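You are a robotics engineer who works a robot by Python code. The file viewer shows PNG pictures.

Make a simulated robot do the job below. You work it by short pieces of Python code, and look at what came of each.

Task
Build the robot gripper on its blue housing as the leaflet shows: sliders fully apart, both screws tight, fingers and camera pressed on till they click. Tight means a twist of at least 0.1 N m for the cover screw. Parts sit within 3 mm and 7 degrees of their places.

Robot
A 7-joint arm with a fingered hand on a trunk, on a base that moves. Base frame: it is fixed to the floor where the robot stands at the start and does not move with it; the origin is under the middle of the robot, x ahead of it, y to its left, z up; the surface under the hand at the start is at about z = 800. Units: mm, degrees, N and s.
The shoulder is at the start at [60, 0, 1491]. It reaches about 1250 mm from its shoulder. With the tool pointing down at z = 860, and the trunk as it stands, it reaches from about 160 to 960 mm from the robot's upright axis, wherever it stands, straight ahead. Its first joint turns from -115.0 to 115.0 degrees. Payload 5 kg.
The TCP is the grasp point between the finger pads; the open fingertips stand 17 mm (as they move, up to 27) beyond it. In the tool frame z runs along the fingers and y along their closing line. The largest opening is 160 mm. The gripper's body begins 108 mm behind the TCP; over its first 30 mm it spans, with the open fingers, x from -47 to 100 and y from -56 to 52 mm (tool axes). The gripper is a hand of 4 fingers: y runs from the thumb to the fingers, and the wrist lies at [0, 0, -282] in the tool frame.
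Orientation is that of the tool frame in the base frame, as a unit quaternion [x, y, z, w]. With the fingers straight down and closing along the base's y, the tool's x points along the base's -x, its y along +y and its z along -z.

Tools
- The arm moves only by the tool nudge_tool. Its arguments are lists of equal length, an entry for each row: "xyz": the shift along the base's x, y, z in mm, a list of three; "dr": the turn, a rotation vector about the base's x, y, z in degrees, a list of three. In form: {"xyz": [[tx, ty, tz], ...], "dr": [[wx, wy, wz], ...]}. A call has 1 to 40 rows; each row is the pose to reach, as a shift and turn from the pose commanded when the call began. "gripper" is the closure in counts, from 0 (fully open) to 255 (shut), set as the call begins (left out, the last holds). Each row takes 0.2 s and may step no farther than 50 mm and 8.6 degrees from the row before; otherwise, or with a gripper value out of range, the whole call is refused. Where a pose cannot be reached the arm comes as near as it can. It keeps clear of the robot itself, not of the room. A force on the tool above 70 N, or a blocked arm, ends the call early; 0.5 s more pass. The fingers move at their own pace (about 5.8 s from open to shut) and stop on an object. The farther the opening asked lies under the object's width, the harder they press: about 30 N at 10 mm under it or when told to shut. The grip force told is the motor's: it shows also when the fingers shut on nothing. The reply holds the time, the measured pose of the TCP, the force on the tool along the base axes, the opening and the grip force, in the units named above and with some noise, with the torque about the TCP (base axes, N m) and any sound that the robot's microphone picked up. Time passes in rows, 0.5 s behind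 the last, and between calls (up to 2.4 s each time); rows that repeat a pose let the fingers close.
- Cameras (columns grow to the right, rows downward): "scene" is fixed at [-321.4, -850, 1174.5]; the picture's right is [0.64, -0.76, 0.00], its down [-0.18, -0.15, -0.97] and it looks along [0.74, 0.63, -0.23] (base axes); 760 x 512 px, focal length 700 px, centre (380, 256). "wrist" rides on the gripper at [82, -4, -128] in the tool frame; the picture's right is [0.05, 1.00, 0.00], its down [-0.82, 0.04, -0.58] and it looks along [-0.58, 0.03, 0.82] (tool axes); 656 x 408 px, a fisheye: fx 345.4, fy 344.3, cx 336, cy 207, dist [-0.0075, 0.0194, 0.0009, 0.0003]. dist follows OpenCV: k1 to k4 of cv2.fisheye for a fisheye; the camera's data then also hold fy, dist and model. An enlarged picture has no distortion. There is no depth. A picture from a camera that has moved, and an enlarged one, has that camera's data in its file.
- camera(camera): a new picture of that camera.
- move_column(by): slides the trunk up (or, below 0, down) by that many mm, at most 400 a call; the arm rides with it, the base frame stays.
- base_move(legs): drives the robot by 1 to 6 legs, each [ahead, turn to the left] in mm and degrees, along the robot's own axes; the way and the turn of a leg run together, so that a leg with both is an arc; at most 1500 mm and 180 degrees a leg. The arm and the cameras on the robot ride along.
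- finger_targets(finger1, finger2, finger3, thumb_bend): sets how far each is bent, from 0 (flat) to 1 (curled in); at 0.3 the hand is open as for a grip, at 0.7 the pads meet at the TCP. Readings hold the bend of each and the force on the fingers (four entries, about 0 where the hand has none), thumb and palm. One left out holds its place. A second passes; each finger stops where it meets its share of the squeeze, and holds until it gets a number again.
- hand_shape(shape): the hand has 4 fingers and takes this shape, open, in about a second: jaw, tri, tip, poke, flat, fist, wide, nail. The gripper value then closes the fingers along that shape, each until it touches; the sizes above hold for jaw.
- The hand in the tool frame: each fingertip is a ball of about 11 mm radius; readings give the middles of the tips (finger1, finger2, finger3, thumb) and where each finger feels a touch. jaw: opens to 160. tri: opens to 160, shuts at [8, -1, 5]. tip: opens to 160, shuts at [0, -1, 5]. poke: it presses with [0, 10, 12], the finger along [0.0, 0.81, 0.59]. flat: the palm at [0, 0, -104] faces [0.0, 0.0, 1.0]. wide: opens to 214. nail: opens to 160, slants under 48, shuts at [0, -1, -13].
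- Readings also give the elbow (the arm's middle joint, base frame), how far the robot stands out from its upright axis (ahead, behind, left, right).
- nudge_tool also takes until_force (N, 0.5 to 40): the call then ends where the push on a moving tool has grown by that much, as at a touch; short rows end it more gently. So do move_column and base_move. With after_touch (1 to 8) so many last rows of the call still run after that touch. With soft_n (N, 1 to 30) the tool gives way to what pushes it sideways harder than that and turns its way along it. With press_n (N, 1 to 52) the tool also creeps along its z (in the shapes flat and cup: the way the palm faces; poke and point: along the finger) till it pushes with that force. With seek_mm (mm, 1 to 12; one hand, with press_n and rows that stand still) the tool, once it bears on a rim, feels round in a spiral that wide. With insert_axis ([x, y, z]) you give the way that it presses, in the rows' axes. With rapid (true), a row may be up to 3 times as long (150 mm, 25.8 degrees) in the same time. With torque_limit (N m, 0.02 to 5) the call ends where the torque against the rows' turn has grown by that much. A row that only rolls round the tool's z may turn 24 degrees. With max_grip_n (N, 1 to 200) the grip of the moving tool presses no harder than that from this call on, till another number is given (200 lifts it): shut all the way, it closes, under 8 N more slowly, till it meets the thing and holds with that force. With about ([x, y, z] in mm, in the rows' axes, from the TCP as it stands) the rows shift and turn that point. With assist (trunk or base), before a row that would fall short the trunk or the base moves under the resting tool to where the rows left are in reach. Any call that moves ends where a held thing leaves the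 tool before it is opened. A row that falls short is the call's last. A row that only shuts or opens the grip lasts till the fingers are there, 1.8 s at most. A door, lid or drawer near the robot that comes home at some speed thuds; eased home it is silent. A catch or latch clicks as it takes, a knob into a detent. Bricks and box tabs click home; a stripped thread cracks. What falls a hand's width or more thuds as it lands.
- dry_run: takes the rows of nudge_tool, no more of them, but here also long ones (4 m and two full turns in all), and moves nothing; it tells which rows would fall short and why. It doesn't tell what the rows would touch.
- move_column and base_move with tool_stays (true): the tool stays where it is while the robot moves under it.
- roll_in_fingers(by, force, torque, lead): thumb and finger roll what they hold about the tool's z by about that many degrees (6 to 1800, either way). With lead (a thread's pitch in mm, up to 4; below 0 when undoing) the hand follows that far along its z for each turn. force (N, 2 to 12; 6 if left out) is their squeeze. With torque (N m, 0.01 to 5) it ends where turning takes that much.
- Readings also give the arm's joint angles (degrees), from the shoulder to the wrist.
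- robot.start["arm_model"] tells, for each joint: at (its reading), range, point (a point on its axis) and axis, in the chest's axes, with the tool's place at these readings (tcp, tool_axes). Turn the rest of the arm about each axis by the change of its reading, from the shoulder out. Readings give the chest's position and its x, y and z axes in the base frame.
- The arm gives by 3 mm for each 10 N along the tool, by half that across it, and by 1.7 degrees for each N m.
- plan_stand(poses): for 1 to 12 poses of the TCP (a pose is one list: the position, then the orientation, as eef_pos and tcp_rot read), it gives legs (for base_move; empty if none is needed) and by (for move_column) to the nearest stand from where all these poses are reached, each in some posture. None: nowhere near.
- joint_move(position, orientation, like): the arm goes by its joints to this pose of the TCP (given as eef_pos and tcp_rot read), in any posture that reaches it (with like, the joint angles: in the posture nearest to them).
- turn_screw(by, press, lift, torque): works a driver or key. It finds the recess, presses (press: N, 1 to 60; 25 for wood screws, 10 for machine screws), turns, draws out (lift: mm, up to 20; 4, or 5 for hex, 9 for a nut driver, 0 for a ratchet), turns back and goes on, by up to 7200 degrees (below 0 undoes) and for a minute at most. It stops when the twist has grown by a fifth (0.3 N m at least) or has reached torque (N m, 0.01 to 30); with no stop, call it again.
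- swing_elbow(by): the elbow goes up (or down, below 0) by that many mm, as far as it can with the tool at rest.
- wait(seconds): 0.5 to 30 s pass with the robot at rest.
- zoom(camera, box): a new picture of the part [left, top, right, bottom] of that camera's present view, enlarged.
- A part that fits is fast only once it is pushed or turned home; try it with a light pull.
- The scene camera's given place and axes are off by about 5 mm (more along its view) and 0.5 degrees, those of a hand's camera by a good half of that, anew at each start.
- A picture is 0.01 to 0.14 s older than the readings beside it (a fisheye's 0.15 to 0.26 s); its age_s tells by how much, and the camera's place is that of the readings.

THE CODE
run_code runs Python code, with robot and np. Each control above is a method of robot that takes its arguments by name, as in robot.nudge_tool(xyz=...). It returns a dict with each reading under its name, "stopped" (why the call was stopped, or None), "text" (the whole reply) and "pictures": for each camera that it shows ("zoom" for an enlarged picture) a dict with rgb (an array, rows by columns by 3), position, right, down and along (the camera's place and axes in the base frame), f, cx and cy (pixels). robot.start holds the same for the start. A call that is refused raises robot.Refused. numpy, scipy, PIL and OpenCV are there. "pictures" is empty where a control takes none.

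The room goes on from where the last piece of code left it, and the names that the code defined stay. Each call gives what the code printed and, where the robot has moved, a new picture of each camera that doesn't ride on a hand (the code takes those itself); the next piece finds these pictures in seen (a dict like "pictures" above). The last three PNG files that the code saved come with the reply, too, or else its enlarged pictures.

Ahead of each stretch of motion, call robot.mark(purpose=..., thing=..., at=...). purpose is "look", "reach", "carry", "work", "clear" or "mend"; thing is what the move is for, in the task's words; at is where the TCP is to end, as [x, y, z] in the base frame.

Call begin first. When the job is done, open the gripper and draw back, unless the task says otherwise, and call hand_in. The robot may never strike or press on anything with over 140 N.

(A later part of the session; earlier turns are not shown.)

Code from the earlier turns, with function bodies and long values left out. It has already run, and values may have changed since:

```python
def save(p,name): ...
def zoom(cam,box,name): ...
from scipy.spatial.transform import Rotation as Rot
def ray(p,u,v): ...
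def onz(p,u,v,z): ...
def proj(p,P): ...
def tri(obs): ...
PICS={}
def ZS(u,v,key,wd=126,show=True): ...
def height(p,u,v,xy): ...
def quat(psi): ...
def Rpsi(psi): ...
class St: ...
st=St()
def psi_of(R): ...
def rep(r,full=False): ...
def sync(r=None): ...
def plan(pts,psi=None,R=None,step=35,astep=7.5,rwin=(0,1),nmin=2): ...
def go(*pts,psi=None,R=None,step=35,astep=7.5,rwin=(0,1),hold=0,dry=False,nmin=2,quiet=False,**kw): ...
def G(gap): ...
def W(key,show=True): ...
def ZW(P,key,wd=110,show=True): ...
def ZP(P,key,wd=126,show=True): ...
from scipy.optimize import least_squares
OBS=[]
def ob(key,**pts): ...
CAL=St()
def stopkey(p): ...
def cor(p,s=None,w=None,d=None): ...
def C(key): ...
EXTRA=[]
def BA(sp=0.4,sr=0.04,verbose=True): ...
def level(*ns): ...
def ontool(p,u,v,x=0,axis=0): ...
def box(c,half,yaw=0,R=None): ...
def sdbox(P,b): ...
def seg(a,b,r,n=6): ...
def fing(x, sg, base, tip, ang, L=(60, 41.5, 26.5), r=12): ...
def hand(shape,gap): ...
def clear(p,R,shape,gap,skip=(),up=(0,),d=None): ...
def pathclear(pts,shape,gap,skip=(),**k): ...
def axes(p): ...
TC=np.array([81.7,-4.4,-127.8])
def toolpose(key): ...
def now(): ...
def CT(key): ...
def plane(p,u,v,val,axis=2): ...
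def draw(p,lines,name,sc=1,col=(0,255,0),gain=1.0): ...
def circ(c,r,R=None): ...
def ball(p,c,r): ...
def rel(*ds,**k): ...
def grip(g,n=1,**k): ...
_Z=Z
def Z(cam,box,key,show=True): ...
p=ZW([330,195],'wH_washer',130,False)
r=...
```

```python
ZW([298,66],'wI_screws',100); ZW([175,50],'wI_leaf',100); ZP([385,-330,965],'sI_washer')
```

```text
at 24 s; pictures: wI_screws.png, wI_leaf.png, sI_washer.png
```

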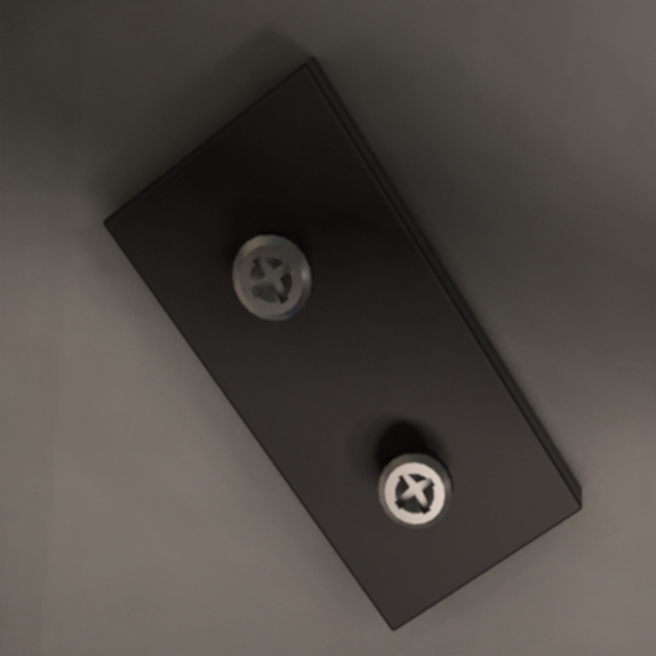

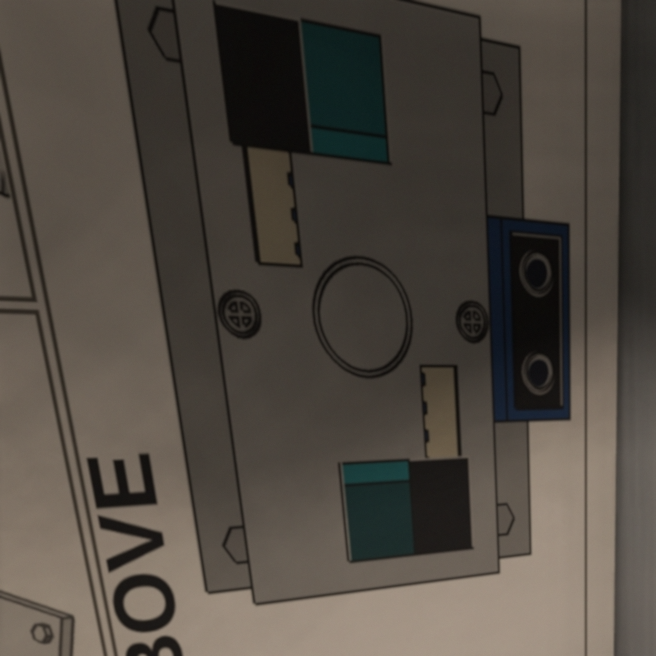

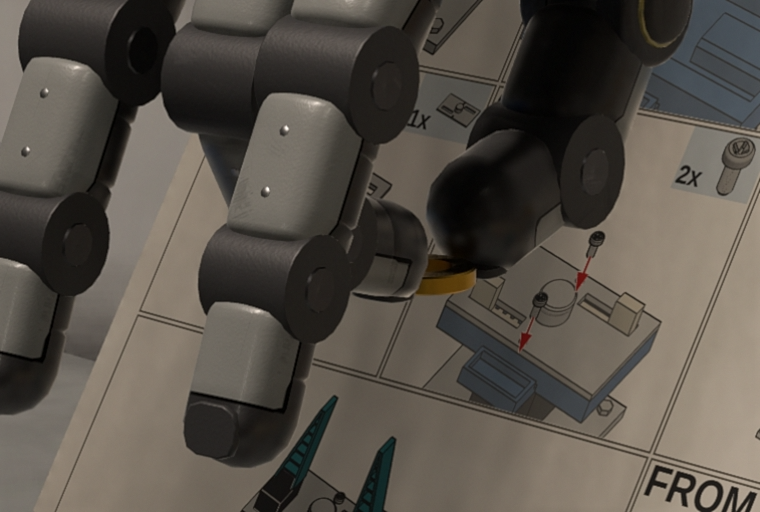

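```python
ob('wI_house',hBR=(192,123),hFR=(562,183),hBL=(41.5,509),hFL=(336,544),holeB=(132,345),holeF=(413,384),shaft=(276,382))
ob('wI_gear',gear=(353,405)); ob('wI_screws',screw2=(271.5,279),screw1=(415,493),trayA=(393,630),trayB=(104,222),trayC=(307,65),trayD=(581,508))
OBS[:]=[o for o in OBS if (o[0],o[1])!=('wC_house','hFR')]
CMD={}
for k,c,ps in (('w0',[706.6,298,1171.2],0),('wA',[630,50,1150],-75),('wB',[490,-280,1130],-170),('wC',[487,-573,1000],-263),('wD_washer',[485.6,-573,830],-263)):
    CMD[stopkey(PICS[k])]=(np.array(c,float),Rpsi(ps))
def prior(p):
    k=stopkey(p); tp,tR=toolpose(p)
    c,R=CMD[k] if k in CMD else (p['cmd'],p['cmdR'])
    dp=0.5*(c-tp)+0.2*(np.array(p['eef'])-tp); dr=0.4*(R*tR.inv()).as_rotvec(degrees=True)+0.25*(Rot.from_quat(p['rot'])*tR.inv()).as_rotvec(degrees=True)
    dp=dp+np.cross(np.radians(dr),tR.apply(TC))
    return np.r_[dp,dr]
def BA(sp=0.6,sr=0.08,verbose=True,names_show=None):
    names=sorted({o[1] for o in OBS if len({stopkey(PICS[q[0]]) for q in OBS if q[1]==o[1]})>1})
    obs=[o for o in OBS if o[1] in names]
    pr={stopkey(PICS[o[0]]):prior(PICS[o[0]]) for o in obs if PICS[o[0]]['cam']=='wrist'}; stops=list(pr)
    X0=np.array([CAL.P[n] if n in CAL.P else tri([(C(o[0]),o[2],o[3]) for o in obs if o[1]==n])[0] for n in names])
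    keys=sorted({o[0] for o in obs}); byk={k:[o for o in obs if o[0]==k] for k in keys}
    ns=len(stops)
    def un(x): return x[:6],x[6:12],{k:x[12+6*i:18+6*i] for i,k in enumerate(stops)},dict(zip(names,x[12+6*ns:].reshape(-1,3)))
    def res(x,det=False):
        s,w,d,P=un(x); r=[]; D=[]
        for k in keys:
            e=proj(cor(PICS[k],s,w,d),[P[o[1]] for o in byk[k]])-np.array([o[2:] for o in byk[k]])
            r+=list(e.ravel()/1.0)
            if det: D+=[(k,o[1],np.round(q,1)) for o,q in zip(byk[k],e)]
        if det: return D
        r+=list(s/[5,5,8,.5,.5,.5])+list(w/[3,3,4,.3,.3,.3])
        for k in stops: r+=list((d[k]-pr[k])/[sp,sp,sp,sr,sr,sr])
        for f in EXTRA: r+=list(f(P))
        return np.array(r)
    sol=least_squares(res,np.r_[CAL.s,CAL.w,np.ravel([CAL.d.get(k,pr[k]) for k in stops]),X0.ravel()],loss='soft_l1',f_scale=2,x_scale='jac',max_nfev=12)
    CAL.s,CAL.w,CAL.d,CAL.P=un(sol.x)
    sd=np.sqrt(np.diag(np.linalg.inv(sol.jac.T@sol.jac)))
    D=res(sol.x,True)
    print('scene',CAL.s,sd[:6]); print('wrist',CAL.w,sd[6:12]); print('rms',np.sqrt(np.mean([q[2]@q[2] for q in D])/2),[q for q in D if np.linalg.norm(q[2])>2.5])
    if verbose:
        for k in stops: print(np.array(k),CAL.d[k]-pr[k])
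        for i,n in enumerate(names):
            if names_show is None or n in names_show: print(n,CAL.P[n],sd[12+6*ns+3*i:15+6*ns+3*i])
BA()
P=CAL.P; print(np.degrees(np.arctan2(*(P['hBL']+P['hFL']-P['hBR']-P['hFR'])[1::-1]))-90,(P['hBL']+P['hFL']+P['hBR']+P['hFR'])/4)
p=C('wI_gear'); q=np.array([onz(p,*a,P['gear'][2]) for a in [(316,384),(388,368),(390,427),(319,442)]]); print([(round(np.linalg.norm(q[i]-q[i-1]),2),round(np.degrees(np.arctan2(*(q[i]-q[i-1])[1::-1])),1)) for i in range(4)])
wt=np.array([-0.3,-0.9,0]); tgt=P['shaft']-Rpsi(-279).apply(wt)+[0,0,22]
r=go([335,-180,945],tgt,psi=-279,step=25)
ZW([330,175],'wJ_washer',150); ZP(P['shaft']+[0,0,5],'sJ'); ZW([330,140],'wJ_house',280)
```

```text
scene [-6.29  6.51 -1.85  0.83 -0.16 -0.1 ] [1.77 1.68 1.99 0.09 0.1  0.07]
wrist [ 2.42 -0.23  1.51 -0.24 -0.15 -0.01] [0.74 0.75 1.2  0.06 0.09 0.08]
rms 0.5118857558352518 []
[ 605.2  127.4 1278.2] [ 0.52  0.22  0.21  0.01 -0.03  0.06]
[ 570.  -260.  1257.7] [-0.64  0.06 -0.75  0.02  0.04 -0.23]
[ 625.5  293.9 1297.9] [-0.07  0.02 -0.07  0.01  0.01 -0.02]
[ 502.  -654.  1126.5] [ 0.46  0.67  0.54  0.03 -0.02 -0.01]
[ 502.6 -654.7  958.1] [-0.13 -0.16 -0.08 -0.01  0.01  0.  ]
[ 389.9 -411.1 1093.1] [-0.07 -0.99  0.05 -0.03 -0.    0.1 ]
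blkL [ 537.99 -600.31  869.57] [0.82 0.7  1.05]
cross [ 578.36 -647.62 1025.95] [1.02 0.76 1.13]
f1tip [ 201.91 -514.4   911.73] [0.92 0.89 1.05]
f2a [ 392.41 -530.78  821.97] [0.69 0.68 1.03]
f2a0 [ 392.35 -530.8   800.29] [0.69 0.68 0.97]
f2b [ 383.82 -504.3   821.55] [0.66 0.66 1.03]
f2tip [ 422.   -518.02  911.32] [0.71 0.67 1.04]
gear [ 255.84 -270.88  821.79] [0.65 0.6  1.06]
hBL [370.64 -62.56 888.86] [0.62 0.65 1.1 ]
hBR [ 346.79 -209.61  888.82] [0.56 0.56 1.09]
hFL [288.29 -49.29 888.81] [0.72 0.7  1.1 ]
hFR [ 265.13 -196.03  888.86] [0.66 0.62 1.09]
holeB [ 352.45 -135.11  888.86] [0.58 0.58 1.09]
holeF [ 282.39 -123.73  888.88] [0.67 0.65 1.09]
lens1 [ 436.11 -109.57  825.19] [0.55 0.61 1.19]
lens2 [ 463.67 -114.25  824.82] [0.51 0.59 1.14]
pBL [381.84 -69.78 807.48] [0.65 0.7  1.11]
pBR [ 360.   -206.79  807.49] [0.59 0.59 1.1 ]
pFL [274.58 -52.32 807.53] [0.81 0.8  1.1 ]
pFR [ 252.27 -189.67  807.88] [0.77 0.78 1.11]
patchBL [ 561.55 -629.59  931.74] [0.9  0.73 1.06]
patchBR [ 554.41 -654.44  931.86] [0.93 0.77 1.07]
patchTL [ 561.77 -629.24  995.9 ] [0.89 0.73 1.08]
patchTR [ 554.56 -653.99  995.68] [0.92 0.77 1.08]
r2end [677.32  20.56 809.74] [0.98 1.88 5.4 ]
r2p [712.51 -48.97 833.07] [1.32 2.74 5.51]
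r2t0 [665.05  10.09 810.38] [0.88 1.98 5.45]
screw1 [ 404.7  -335.67  821.74] [0.51 0.49 1.04]
screw2 [ 424.68 -363.3   821.58] [0.52 0.49 1.04]
shaft [ 317.6  -129.06  893.53] [0.63 0.64 1.1 ]
trayA [ 408.8  -310.82  810.49] [0.5  0.49 1.03]
trayB [ 449.4  -367.35  810.52] [0.52 0.48 1.03]
trayC [ 420.5  -387.97  810.47] [0.54 0.5  1.03]
trayD [ 379.96 -331.51  810.44] [0.53 0.51 1.03]
washer [ 487.05 -573.21  813.45] [0.73 0.67 1.03]
-9.090315544130476 [ 317.71 -129.37  888.84]
[(np.float64(8.53), np.float64(-71.7)), (np.float64(8.66), np.float64(-162.0)), (np.float64(8.61), np.float64(108.4)), (np.float64(8.67), np.float64(17.5))]
t 26.8 pos [317.5, -130.3, 914.0] cmd [ 316.66 -129.22  915.53] psi -278.9 zax [0.006, -0.0, -1.0] F [0.6, -0.1, 0.5] T [-0.03, -0.03, 0.0] gap 14.6 grip 5.5 ff [0.0, 3.8, 0.0, 0.0, 3.7, 0.0] stop None {'touch': [None, [-2.5, 10.4, -2.8], None, [-1.8, -12.0, -2.2]], "joints allow a turn about the tool's z of": [160.0, -130.0]}
at 27 s; pictures: scene, wJ_washer.png, sJ.png, wJ_house.png
```

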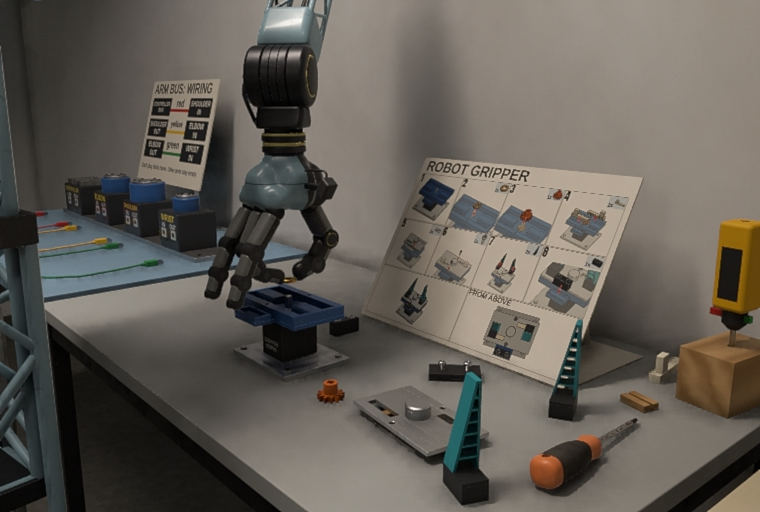

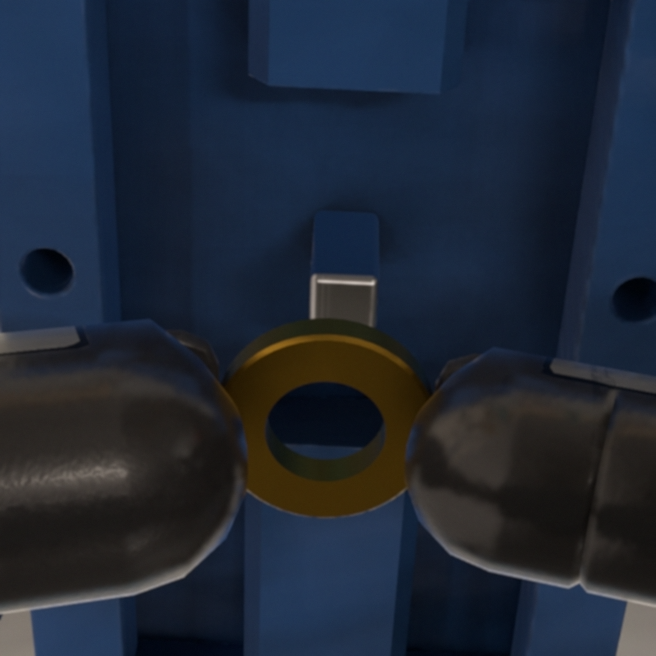

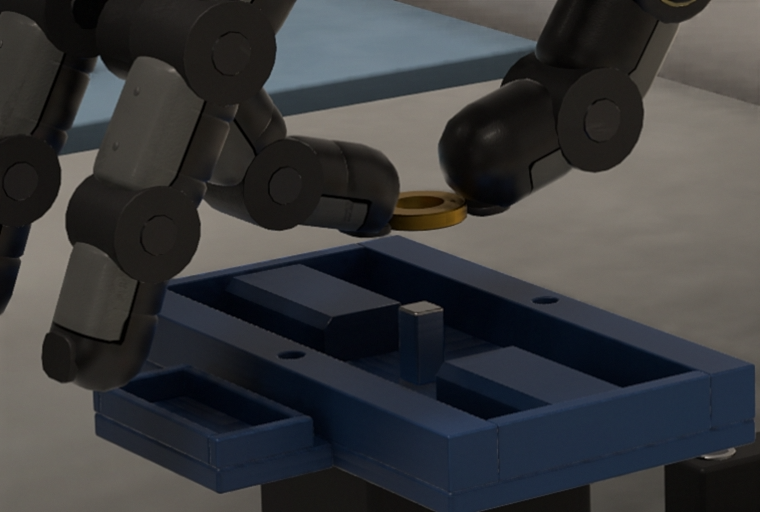

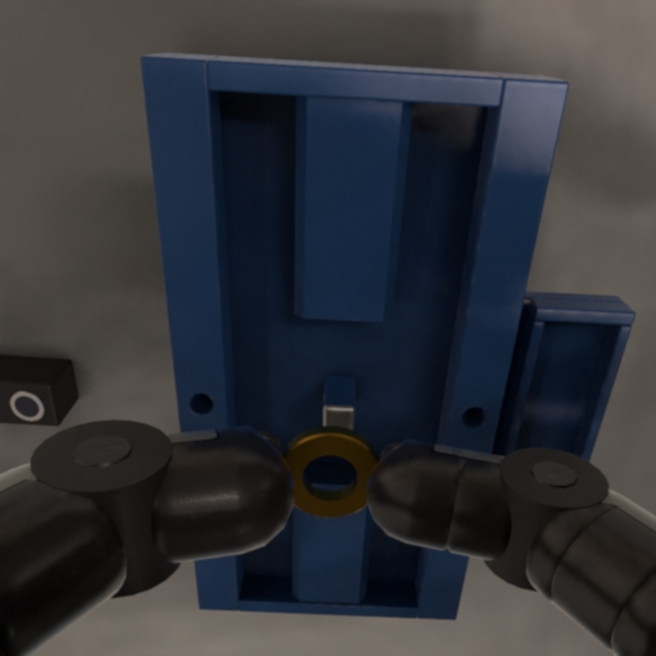

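```python
ob('wJ_house',hBR=(142,57),hFR=(568,83),hBL=(199,608),hFL=(457,619),holeB=(202,404),holeF=(474,417),lens1=(27,406))
ob('wJ_washer',holeB=(47,272),holeF=(639,300))
ob('sJ',holeF=(291.5,355),holeB=(545.5,300.5),shaft=(420.5,307.5))
BA(names_show=['shaft','holeF','holeB','hBL','hBR','hFL','hFR','gear'])
P=CAL.P
Hc=(P['hBL']+P['hFL']+P['hBR']+P['hFR']+P['holeF']+P['holeB'])/6; Hyaw=np.degrees(np.arctan2(*(P['hBL']+P['hFL']-P['hBR']-P['hFR'])[1::-1]))-90; HR=Rot.from_euler('z',Hyaw,degrees=True)
def toH(X): return HR.inv().apply(np.array(X,float)-Hc)
def fromH(X): return HR.apply(np.array(X,float))+Hc
print(Hc,Hyaw,{n:toH(P[n]) for n in ['shaft','holeF','holeB','hBL','hBR','hFL','hFR']})
X,e=tri([(C('wJ_washer'),325.5,432),(C('sJ'),421.5,203)]); print('washer',toH(X),e,'in tool',st.R.inv().apply(X-st.p))
p=C('wJ_washer'); print('shaft edge',toH(onz(p,311,276,P['shaft'][2])),toH(onz(p,377,279,P['shaft'][2])))
p=C('wJ_house'); print('inner',[toH(onz(p,*q,Hc[2])) for q in [(210,91),(500,108),(239,599),(417,606)]])
s=C('s_house'); print('floor',toH(height(s,372,219,fromH([-4,-4,0]))))
print('block',toH(tri([(C('wJ_washer'),269,87),(s,468,180)])[0]),toH(tri([(C('wJ_washer'),441,95),(s,397,196)])[0]))
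print('pocket',toH(tri([(p,634,313),(s,168,275)])[0]),toH(tri([(C('wI_house'),500,442),(s,46,217)])[0]))
```

```text
scene [-5.33  6.59 -3.4   0.83 -0.23 -0.13] [1.62 1.64 1.66 0.09 0.09 0.06]
wrist [ 2.1  -0.25  0.8  -0.22 -0.13 -0.04] [0.66 0.73 1.06 0.06 0.08 0.08]
rms 0.5229683881071108 []
[ 605.2  127.4 1278.2] [ 0.61  0.4   0.19  0.03 -0.03  0.09]
[ 570.  -260.  1257.7] [-0.94  0.   -0.74  0.01  0.05 -0.19]
[ 625.5  293.9 1297.9] [-0.09  0.02 -0.08  0.01  0.01 -0.02]
[ 502.  -654.  1126.5] [ 0.49  0.74  0.49  0.03 -0.02  0.03]
[ 502.6 -654.7  958.1] [-0.11 -0.26 -0.14 -0.02  0.    0.  ]
[ 389.9 -411.1 1093.1] [-0.36 -0.68 -0.14 -0.02  0.    0.15]
[ 307.  -210.4 1041.4] [ 0.37 -0.21  0.34  0.   -0.03 -0.09]
gear [ 255.45 -271.01  821.69] [0.61 0.57 1.05]
hBL [370.13 -62.3  888.84] [0.55 0.54 1.08]
hBR [ 346.46 -209.41  888.79] [0.53 0.49 1.07]
hFL [287.58 -49.11 888.8 ] [0.64 0.59 1.08]
hFR [ 264.55 -196.22  888.86] [0.61 0.55 1.07]
holeB [ 352.16 -134.77  888.86] [0.53 0.49 1.08]
holeF [ 282.   -123.6   888.86] [0.6  0.54 1.08]
shaft [ 317.16 -128.95  893.57] [0.58 0.55 1.08]
[ 317.15 -129.23  888.84] -9.017581707479948 {'shaft': array([-0.03,  0.29,  4.73]), 'holeF': array([-35.59,   0.06,   0.03]), 'holeB': array([35.45,  0.02,  0.02]), 'hBL': array([41.83, 74.41,  0.  ]), 'hBR': array([ 41.51, -74.59,  -0.04]), 'hFL': array([-41.76,  74.5 ,  -0.04]), 'hFR': array([-41.44, -74.4 ,   0.03])}
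washer [ 1.57  1.12 29.84] [0.08, 0.08] in tool [-1.17 -2.05 -3.15]
shaft edge [ 3.95 -3.54  4.73] [-3.69 -3.56  4.73]
inner [array([ 28.72, -69.59,   0.  ]), array([-29.  , -69.64,   0.  ]), array([28.69, 69.34,  0.  ]), array([-28.35,  69.2 ,   0.  ])]
floor [ -3.63  -4.24 -12.53]
block [  9.81 -24.01  -0.99] [ -9.51 -23.85  -1.19]
pocket [-71.73 -27.17  -6.68] [-71.81  27.32  -5.96]
at 27 s; pictures: none, as the robot has not moved
```

```python
def relH(*ds,**k): return rel(*[HR.apply(d) for d in ds],**k)
r=relH([-1.5,-0.9,-19.5],step=7)
ZW([330,190],'wK_washer',110); ZP(P['shaft']+[0,0,5],'sK')
```

```text
t 28.2 pos [315.8, -130.9, 896.0] cmd [ 315.04 -129.87  896.03] psi -278.8 zax [0.004, 0.001, -1.0] F [-0.3, 0.3, 0.3] T [0.0, 0.01, 0.0] gap 14.6 grip 4.6 ff [0.0, 3.9, 0.0, 0.0, 3.7, 0.1] stop None {'touch': [None, [-2.2, 9.7, -3.3], None, [-1.8, -11.9, -1.6]], "joints allow a turn about the tool's z of": [160.0, -110.0]}
at 28 s; pictures: scene, wK_washer.png, sK.png
```

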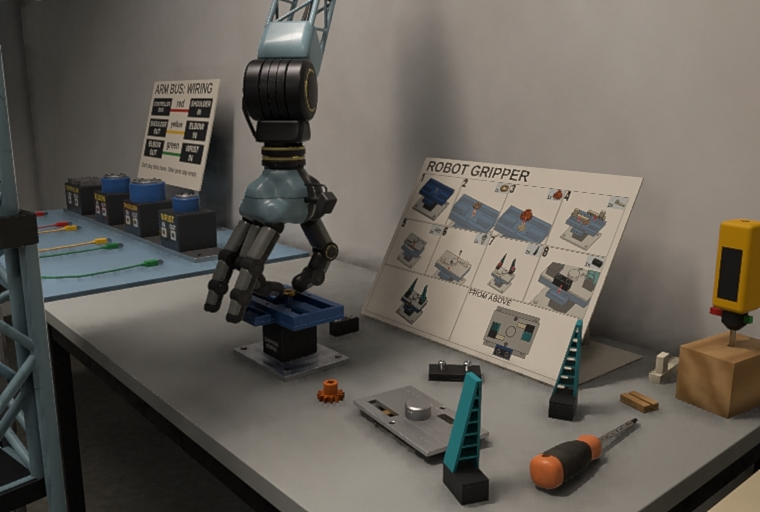

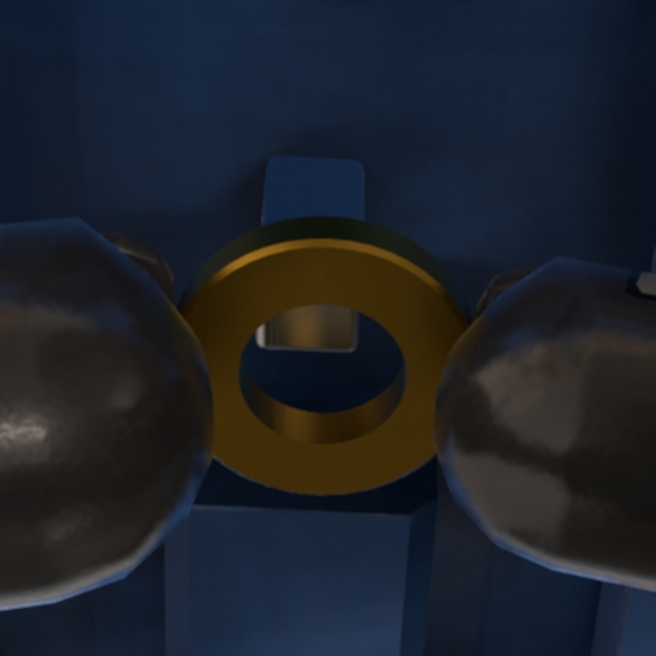

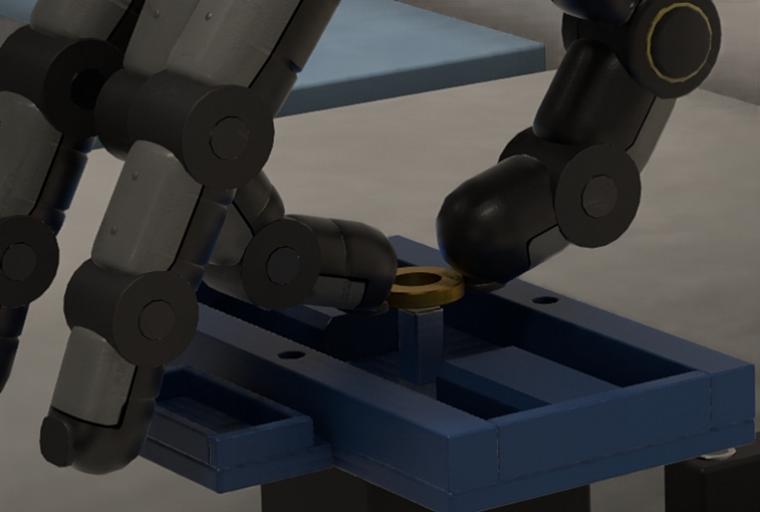

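```python
def anchor(key,pairs,sp=0.7,sr=0.1):
    # fix this stop's pose from known housing points: pairs = [(key,(u,v),H point)]
    p=PICS[key]; k=stopkey(p); pr=prior(p)
    def res(x):
        r=list((x-pr)/[sp,sp,sp,sr,sr,sr])
        for kk,uv,h in pairs: r+=list(proj(cor(PICS[kk],d={k:x}),fromH(h))[0]-uv)
        return r
    s=least_squares(res,pr); CAL.d[k]=s.x; print('anchor',s.x-pr,'res',np.round(s.fun[6:],1))
anchor('wK_washer',[('wK_washer',(306,351.5),[0.05,4.05,4.6])])
X,e=tri([(C('wK_washer'),323,373.5),(C('sK'),419,279)]); print(toH(X),e)
draw(C('wK_washer'),[circ(X,6.1),circ(X,11),fromH([[3.9,4.05,4.7],[-3.8,4.05,4.7],[-3.8,-3.6,4.7],[3.9,-3.6,4.7],[3.9,4.05,4.7]]),fromH([[-3.8,-3.6,-13],[3.9,-3.6,-13]])],'a.png',gain=1.5)
draw(C('sK'),[circ(X,6.1),circ(X,11)],'b.png',gain=1.5,sc=2)
```

```text
anchor [-0.4   1.03  0.63  0.07  0.02  0.02] res [0.1 0.2]
[-0.83  0.38 12.12] [0.66, 0.66]
at 28 s; pictures: a.png, b.png
```

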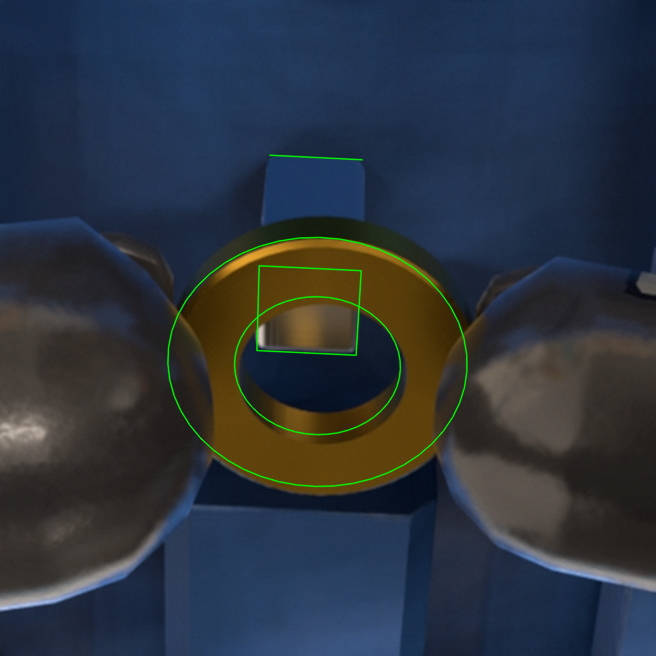

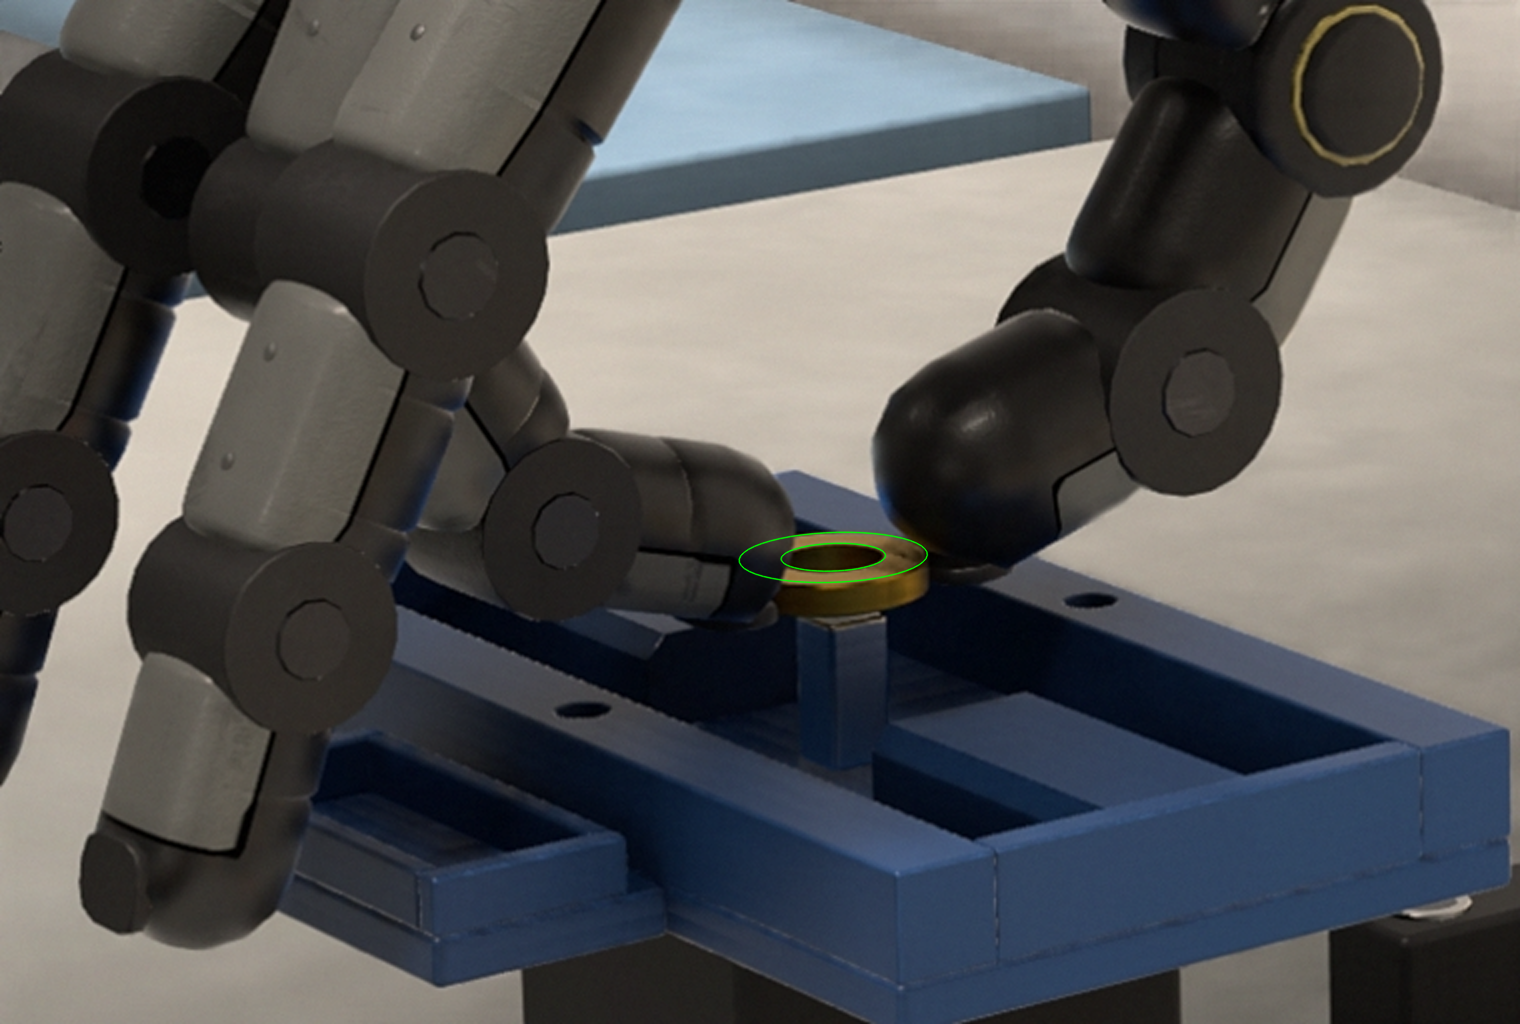

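```python
a=ZW([330,190],'wK2_washer',110); b=ZP(P['shaft']+[0,0,5],'sK2'); print(a['age_s'],b['age_s'],a['position'],PICS['wK_washer']['position'],PICS['wK_washer']['age_s'])
```

```text
0.239 0.053 [ 305.1 -211.6 1024.4] [ 305.1 -211.6 1024.4] 0.239
at 28 s; pictures: wK2_washer.png, sK2.png
```

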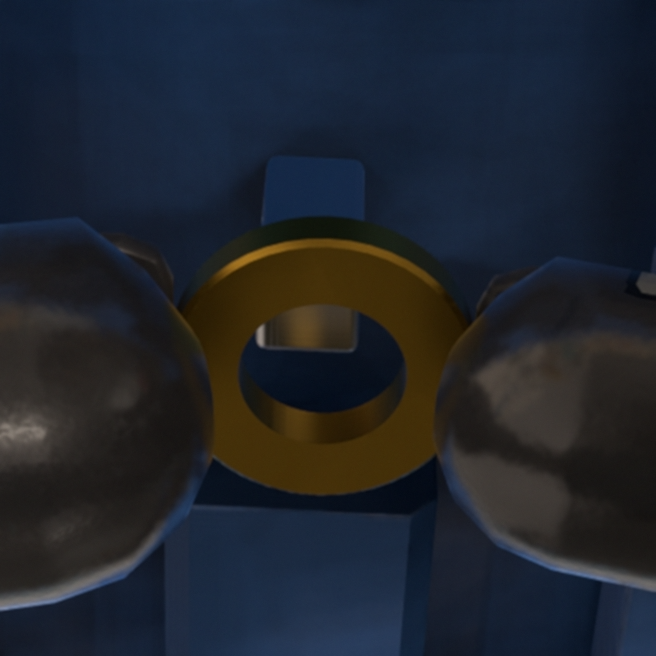

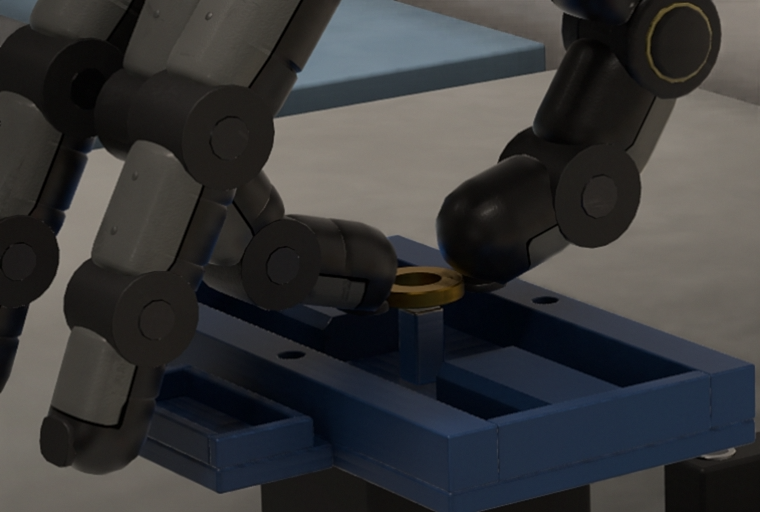

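```python
def settle(t=0.5):
    r=robot.wait(seconds=t); rep(r); return r
settle(); a=ZW([330,190],'wK2_washer',110); b=ZP(P['shaft']+[0,0,5],'sK2'); print(a['position'])
```

```text
t 28.7 pos [316.1, -130.7, 896.1] cmd [ 315.04 -129.87  896.03] psi -278.8 zax [0.004, 0.001, -1.0] F [0.4, -0.3, -0.6] T [0.0, -0.02, 0.02] gap 14.6 grip 5.1 ff [0.0, 3.8, 0.0, 0.0, 3.8, 0.0] stop None {'mean force': [0.24, -0.1, -0.07], 'touch': [None, [-1.8, 10.6, -3.2], None, [-2.6, -11.7, -1.9]]}
[ 305.3 -211.4 1024.4]
at 29 s; pictures: scene, wK2_washer.png, sK2.png
```

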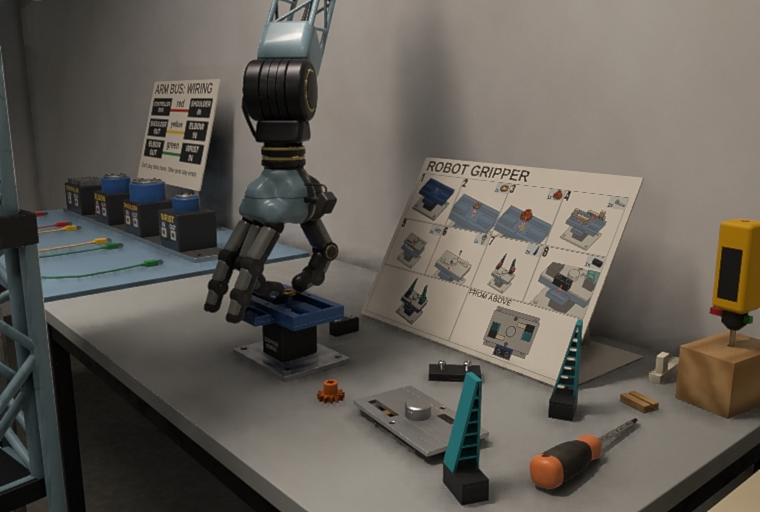

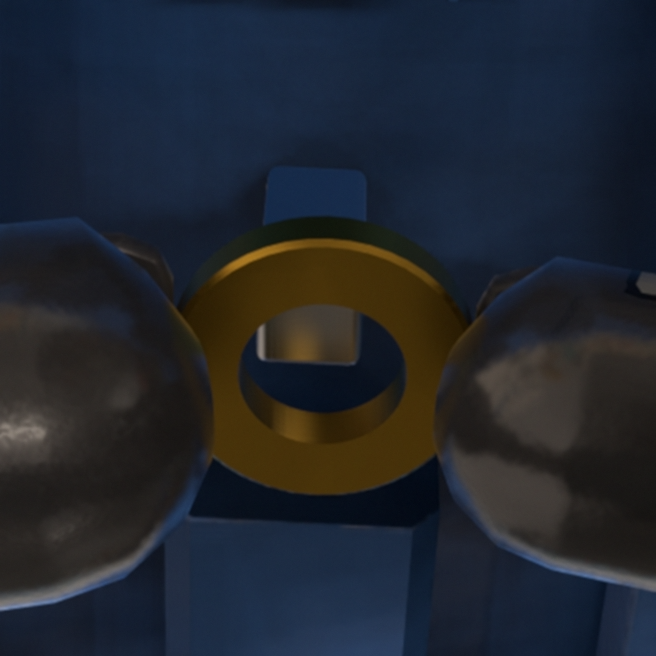

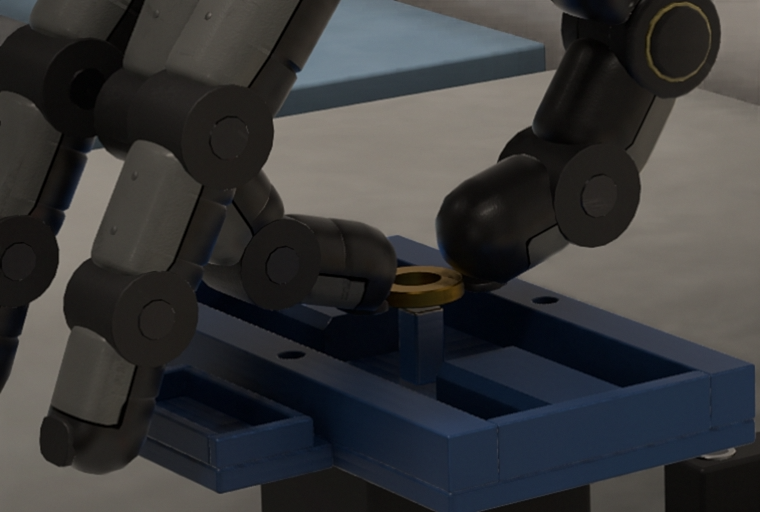

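```python
anchor('wK2_washer',[('wK2_washer',(308.5,364),[0.05,4.05,4.6])])
X,e=tri([(C('wK2_washer'),323,373.5),(C('sK2'),418.5,278.5)]); print(toH(X),e,st.R.inv().apply(X-st.p))
```

```text
anchor [-0.41  0.26  0.13  0.02  0.02  0.01] res [0.1 0. ]
[-0.94 -0.4  12.23] [0.16, 0.16] [-0.56 -1.05 -5.03]
at 29 s; pictures: none, as the robot has not moved
```

```python
r=relH([1.0,0.6,-1.5],[1.0,0.6,-10.5],step=1.5,until_force=2)
settle(); a=ZW([330,190],'a',110); b=ZP(P['shaft']+[0,0,5],'b')
```

```text
[resync]
t 31.4 pos [317.0, -131.4, 886.6] cmd [ 317.  -131.4  886.6] psi -278.8 zax [0.004, 0.001, -1.0] F [-0.1, 0.0, -1.4] T [-0.02, 0.01, 0.06] gap 14.6 grip 5.3 ff [0.0, 4.4, 0.1, 0.0, 3.6, 0.0] stop stopped in row 11: the force on the tool changed by as much as was asked; the commanded pose now lies on the row's line, as far along as the tool got {'touch': [None, [-1.5, 11.0, -1.4], None, [-0.1, -12.4, -1.4]], "joints allow a turn about the tool's z of": [160.0, -110.0], 'stopped in row 11': "the force on the tool changed by as much as was asked; the commanded pose now lies on the row's line, as far along as the tool got"}
t 31.9 pos [317.0, -131.4, 886.7] cmd [ 317.  -131.4  886.6] psi -278.8 zax [0.004, 0.001, -1.0] F [-0.3, -0.3, -0.1] T [-0.03, -0.01, -0.01] gap 14.6 grip 5.0 ff [0.0, 4.3, 0.0, 0.0, 3.8, 0.0] stop None {'mean force': [0.0, 0.39, -0.21], 'touch': [None, [-2.3, 11.1, -2.6], None, [-1.5, -12.1, -2.3]]}
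at 32 s; pictures: scene, a.png, b.png
```

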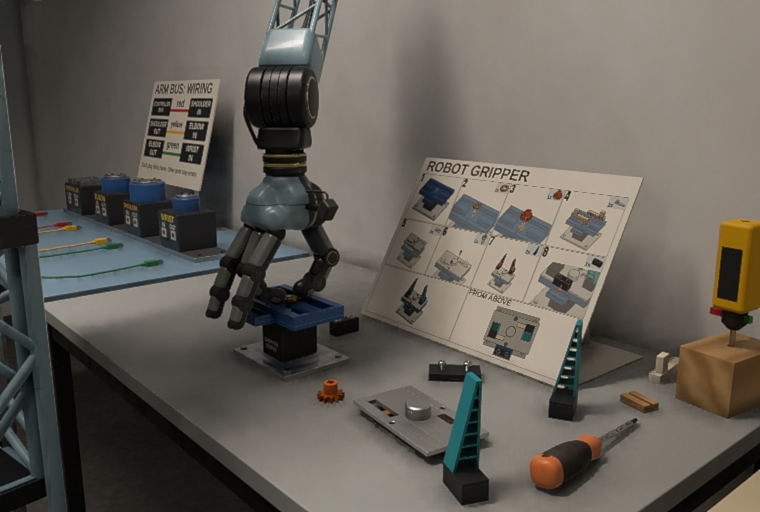

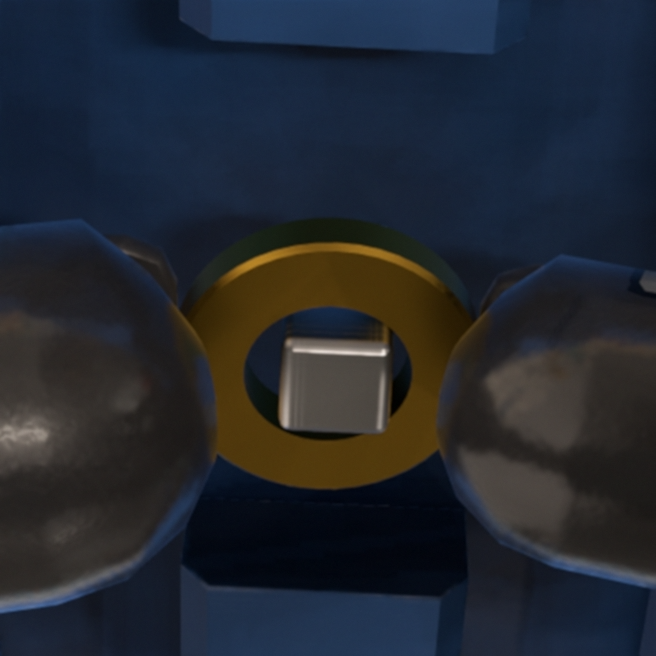

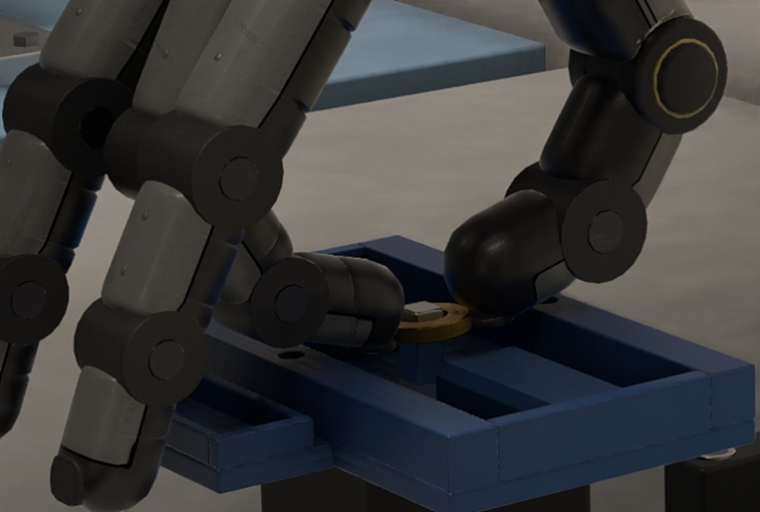

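```python
st.p=np.array([316.12,-129.43,886.6])
def go(*pts,psi=None,R=None,step=35,astep=7.5,rwin=(0,1),hold=0,dry=False,nmin=2,quiet=False,**kw):
    X,Rs,Rt,dpsi=plan(pts,psi,R,step,astep,rwin,nmin)
    xyz=[list(map(float,x-st.p)) for x in X]; dr=[list(map(float,q.as_rotvec(degrees=True))) for q in Rs]
    xyz+= [xyz[-1]]*hold; dr+=[dr[-1]]*hold
    assert len(xyz)<=40,len(xyz)
    if dry:
        r=robot.dry_run(xyz=xyz,dr=dr); print(len(xyz),r['text']); return r
    p0=st.p.copy(); bias=np.array(st.last['eef_pos'])-p0
    r=robot.nudge_tool(xyz=xyz,dr=dr,**kw)
    st.p=X[-1].copy(); st.R=Rt; st.psi+=dpsi; e=np.array(r['eef_pos'],float)
    if r['stopped'] and "row's line" in r['stopped']:
        L=np.vstack([p0,X]); D=np.vstack([np.linspace(L[i],L[i+1],30) for i in range(len(X))])
        st.p=D[np.linalg.norm(D-e,axis=1).argmin()]
    elif r['stopped'] or 'press_n' in kw or 'soft_n' in kw or np.linalg.norm(st.p-e)>5:
        st.p=e-np.clip(bias,-1.5,1.5)*[1,1,0]; print('[resync]')
    if np.degrees((Rot.from_quat(r['tcp_rot'])*st.R.inv()).magnitude())>1.5: print('[rot differs]')
    if quiet: st.last=r
    else: rep(r)
    return r
robot.mark(purpose='clear',thing='washer',at=[305,-165,935])
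r=grip(G(21))
r=go(st.p+[0,0,18],[305,-165,935],step=15)
settle(); ZW(fromH([0,0,-5]),'wL_washer',130); ZP(P['shaft'],'sL'); W('wL')
```

```text
t 33.2 pos [318.9, -129.1, 887.1] cmd [ 316.12 -129.43  886.6 ] psi -278.8 zax [0.004, 0.001, -1.0] F [-0.2, -0.9, -0.2] T [0.04, -0.03, -0.01] gap 19.7 grip 0.2 ff [0.1, 0.0, 0.1, 0.1, 0.0, 0.0] stop None {'mean force': [-0.24, 0.11, -0.17], "joints allow a turn about the tool's z of": [160.0, -110.0]}
[[30.1, 122.0, -12.1], [0.1, 21.7, -10.8], [-30.1, 121.8, -12.0], [-0.2, -22.7, -14.2]]
t 35.3 pos [306.1, -168.2, 935.2] cmd [ 305. -165.  935.] psi -278.8 zax [0.004, 0.001, -1.0] F [1.2, -0.2, 0.4] T [0.0, 0.02, -0.02] gap 20.0 grip 0.0 ff [0.0, 0.0, 0.0, 0.0, 0.0, 0.1] stop None {"joints allow a turn about the tool's z of": [170.0, -140.0]}
t 35.8 pos [306.0, -168.2, 935.1] cmd [ 305. -165.  935.] psi -278.8 zax [0.004, 0.001, -1.0] F [0.4, -0.1, -0.2] T [-0.01, 0.0, 0.02] gap 20.0 grip 0.2 ff [0.0, 0.0, 0.0, 0.1, 0.1, 0.0] stop None {'mean force': [0.01, 0.15, 0.12]}
at 36 s; pictures: scene, wL_washer.png, sL.png, wL.png
```

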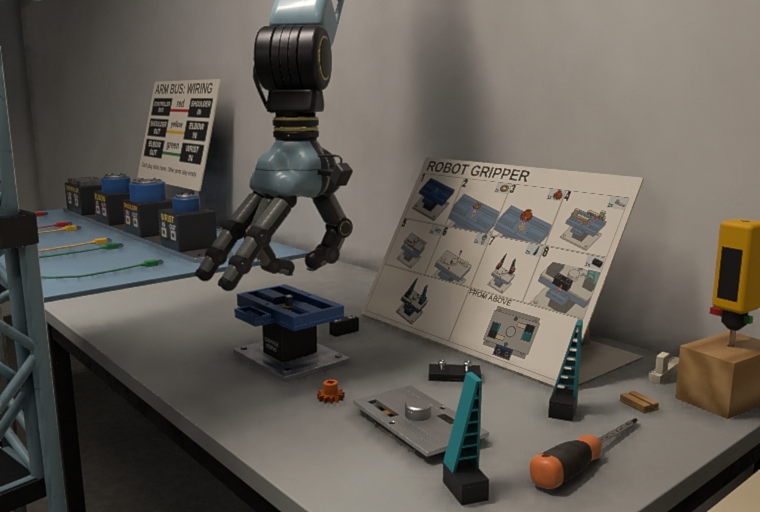

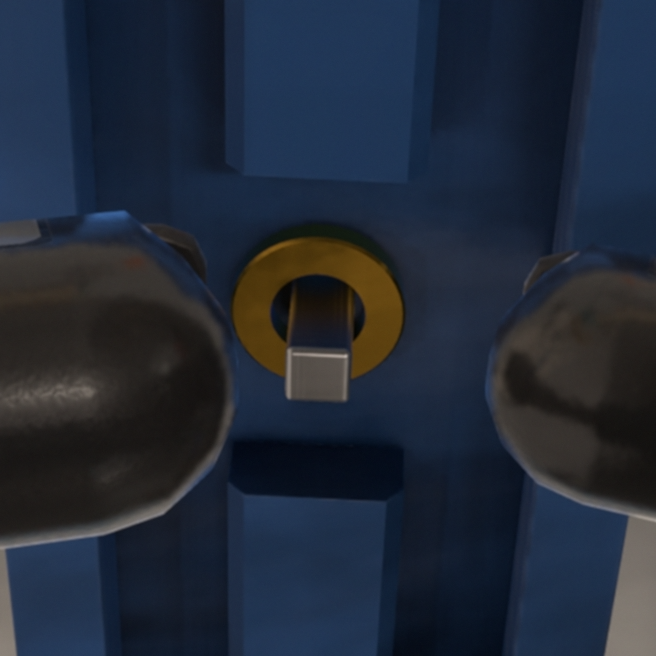

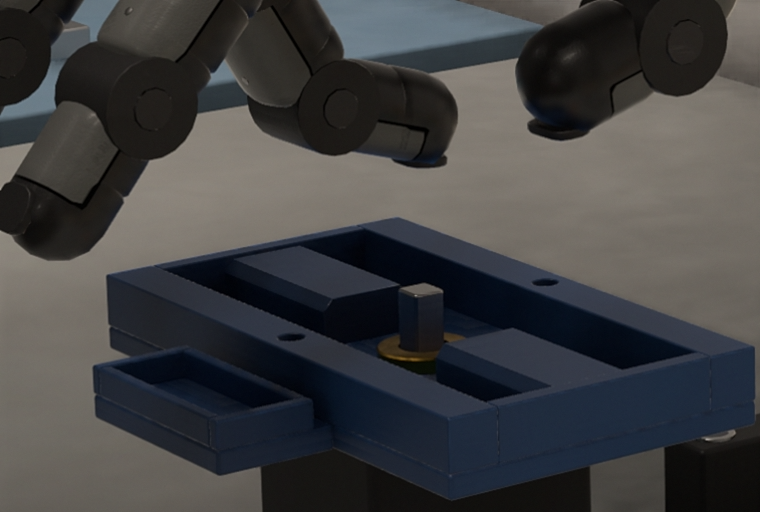

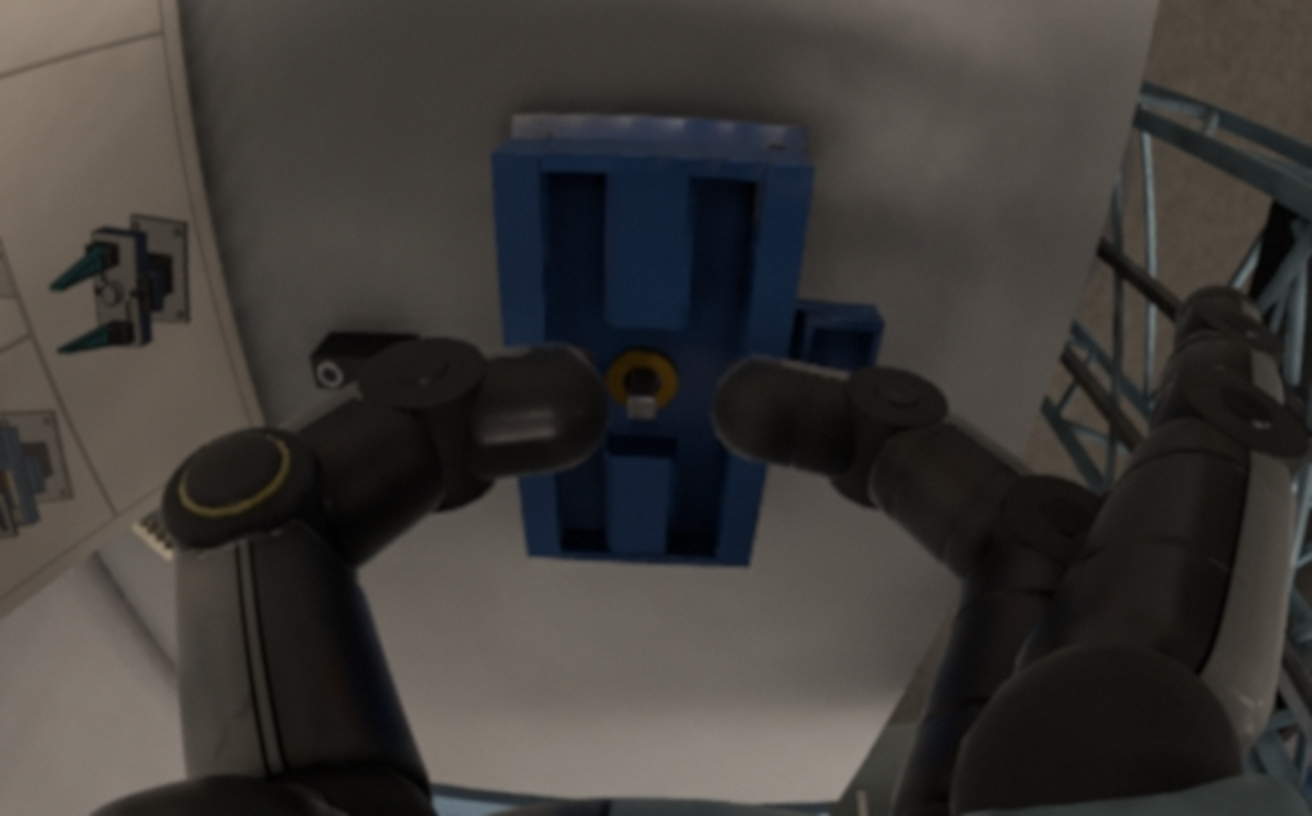

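```python
ZW([325,170],'wL_house',260,False)
g=CAL.P['gear']; print(clear([g[0],g[1],825],Rpsi(-252),'tip',30,up=range(0,100,10)))
robot.mark(purpose='reach',thing='gear',at=[255.5,-271,825])
r=robot.hand_shape(shape='tip'); rep(r)
pts=[[268,-255,915],[g[0],g[1],858]]
print(pathclear(pts,'tip',160,psi=-252),pathclear(pts,'tip',30,psi=-252))
r=go(*pts,psi=-252,step=14,gripper=G(30),max_grip_n=10)
settle(); print(st.last['fingertips']); ZW([330,160],'wM_gear',150); ZP(g+[0,0,10],'sM')
```

```text
[('cover', 28), ('housing', 33), ('f1', 154), ('f2', 186)]
t 36.7 pos [306.0, -168.2, 935.1] cmd [ 305. -165.  935.] psi -278.8 zax [0.004, 0.001, -1.0] F [1.1, -0.3, -0.2] T [0.0, 0.0, 0.02] gap 158.8 grip 0.1 ff [0.0, 0.0, 0.1, 0.1, 0.0, 0.0] stop None {}
[('housing', 17), ('cover', 69), ('leaflet', 151), ('f1', 155)] [('housing', 24), ('cover', 34), ('f1', 155), ('f2', 196)]
t 40.4 pos [257.3, -272.1, 859.0] cmd [ 255.45 -271.01  858.  ] psi -252.0 zax [-0.0, 0.003, -1.0] F [0.0, 0.0, 0.4] T [0.02, 0.03, 0.02] gap 31.3 grip 0.1 ff [0.0, 0.0, 0.0, 0.0, 0.0, 0.0] stop None {"joints allow a turn about the tool's z of": [220.0, -70.0]}
t 40.9 pos [256.9, -272.1, 859.2] cmd [ 255.45 -271.01  858.  ] psi -252.2 zax [-0.0, 0.003, -1.0] F [0.1, 0.2, 0.1] T [-0.02, 0.01, -0.02] gap 31.3 grip 0.1 ff [0.0, 0.0, 0.1, 0.0, 0.0, 0.1] stop None {'mean force': [-0.02, -0.02, -0.1]}
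[[29.3, 124.1, -14.7], [-0.6, 24.7, 5.4], [-29.8, 124.8, -16.1], [-0.4, -28.2, 3.2]]
at 41 s; pictures: scene, wM_gear.png, sM.png
```

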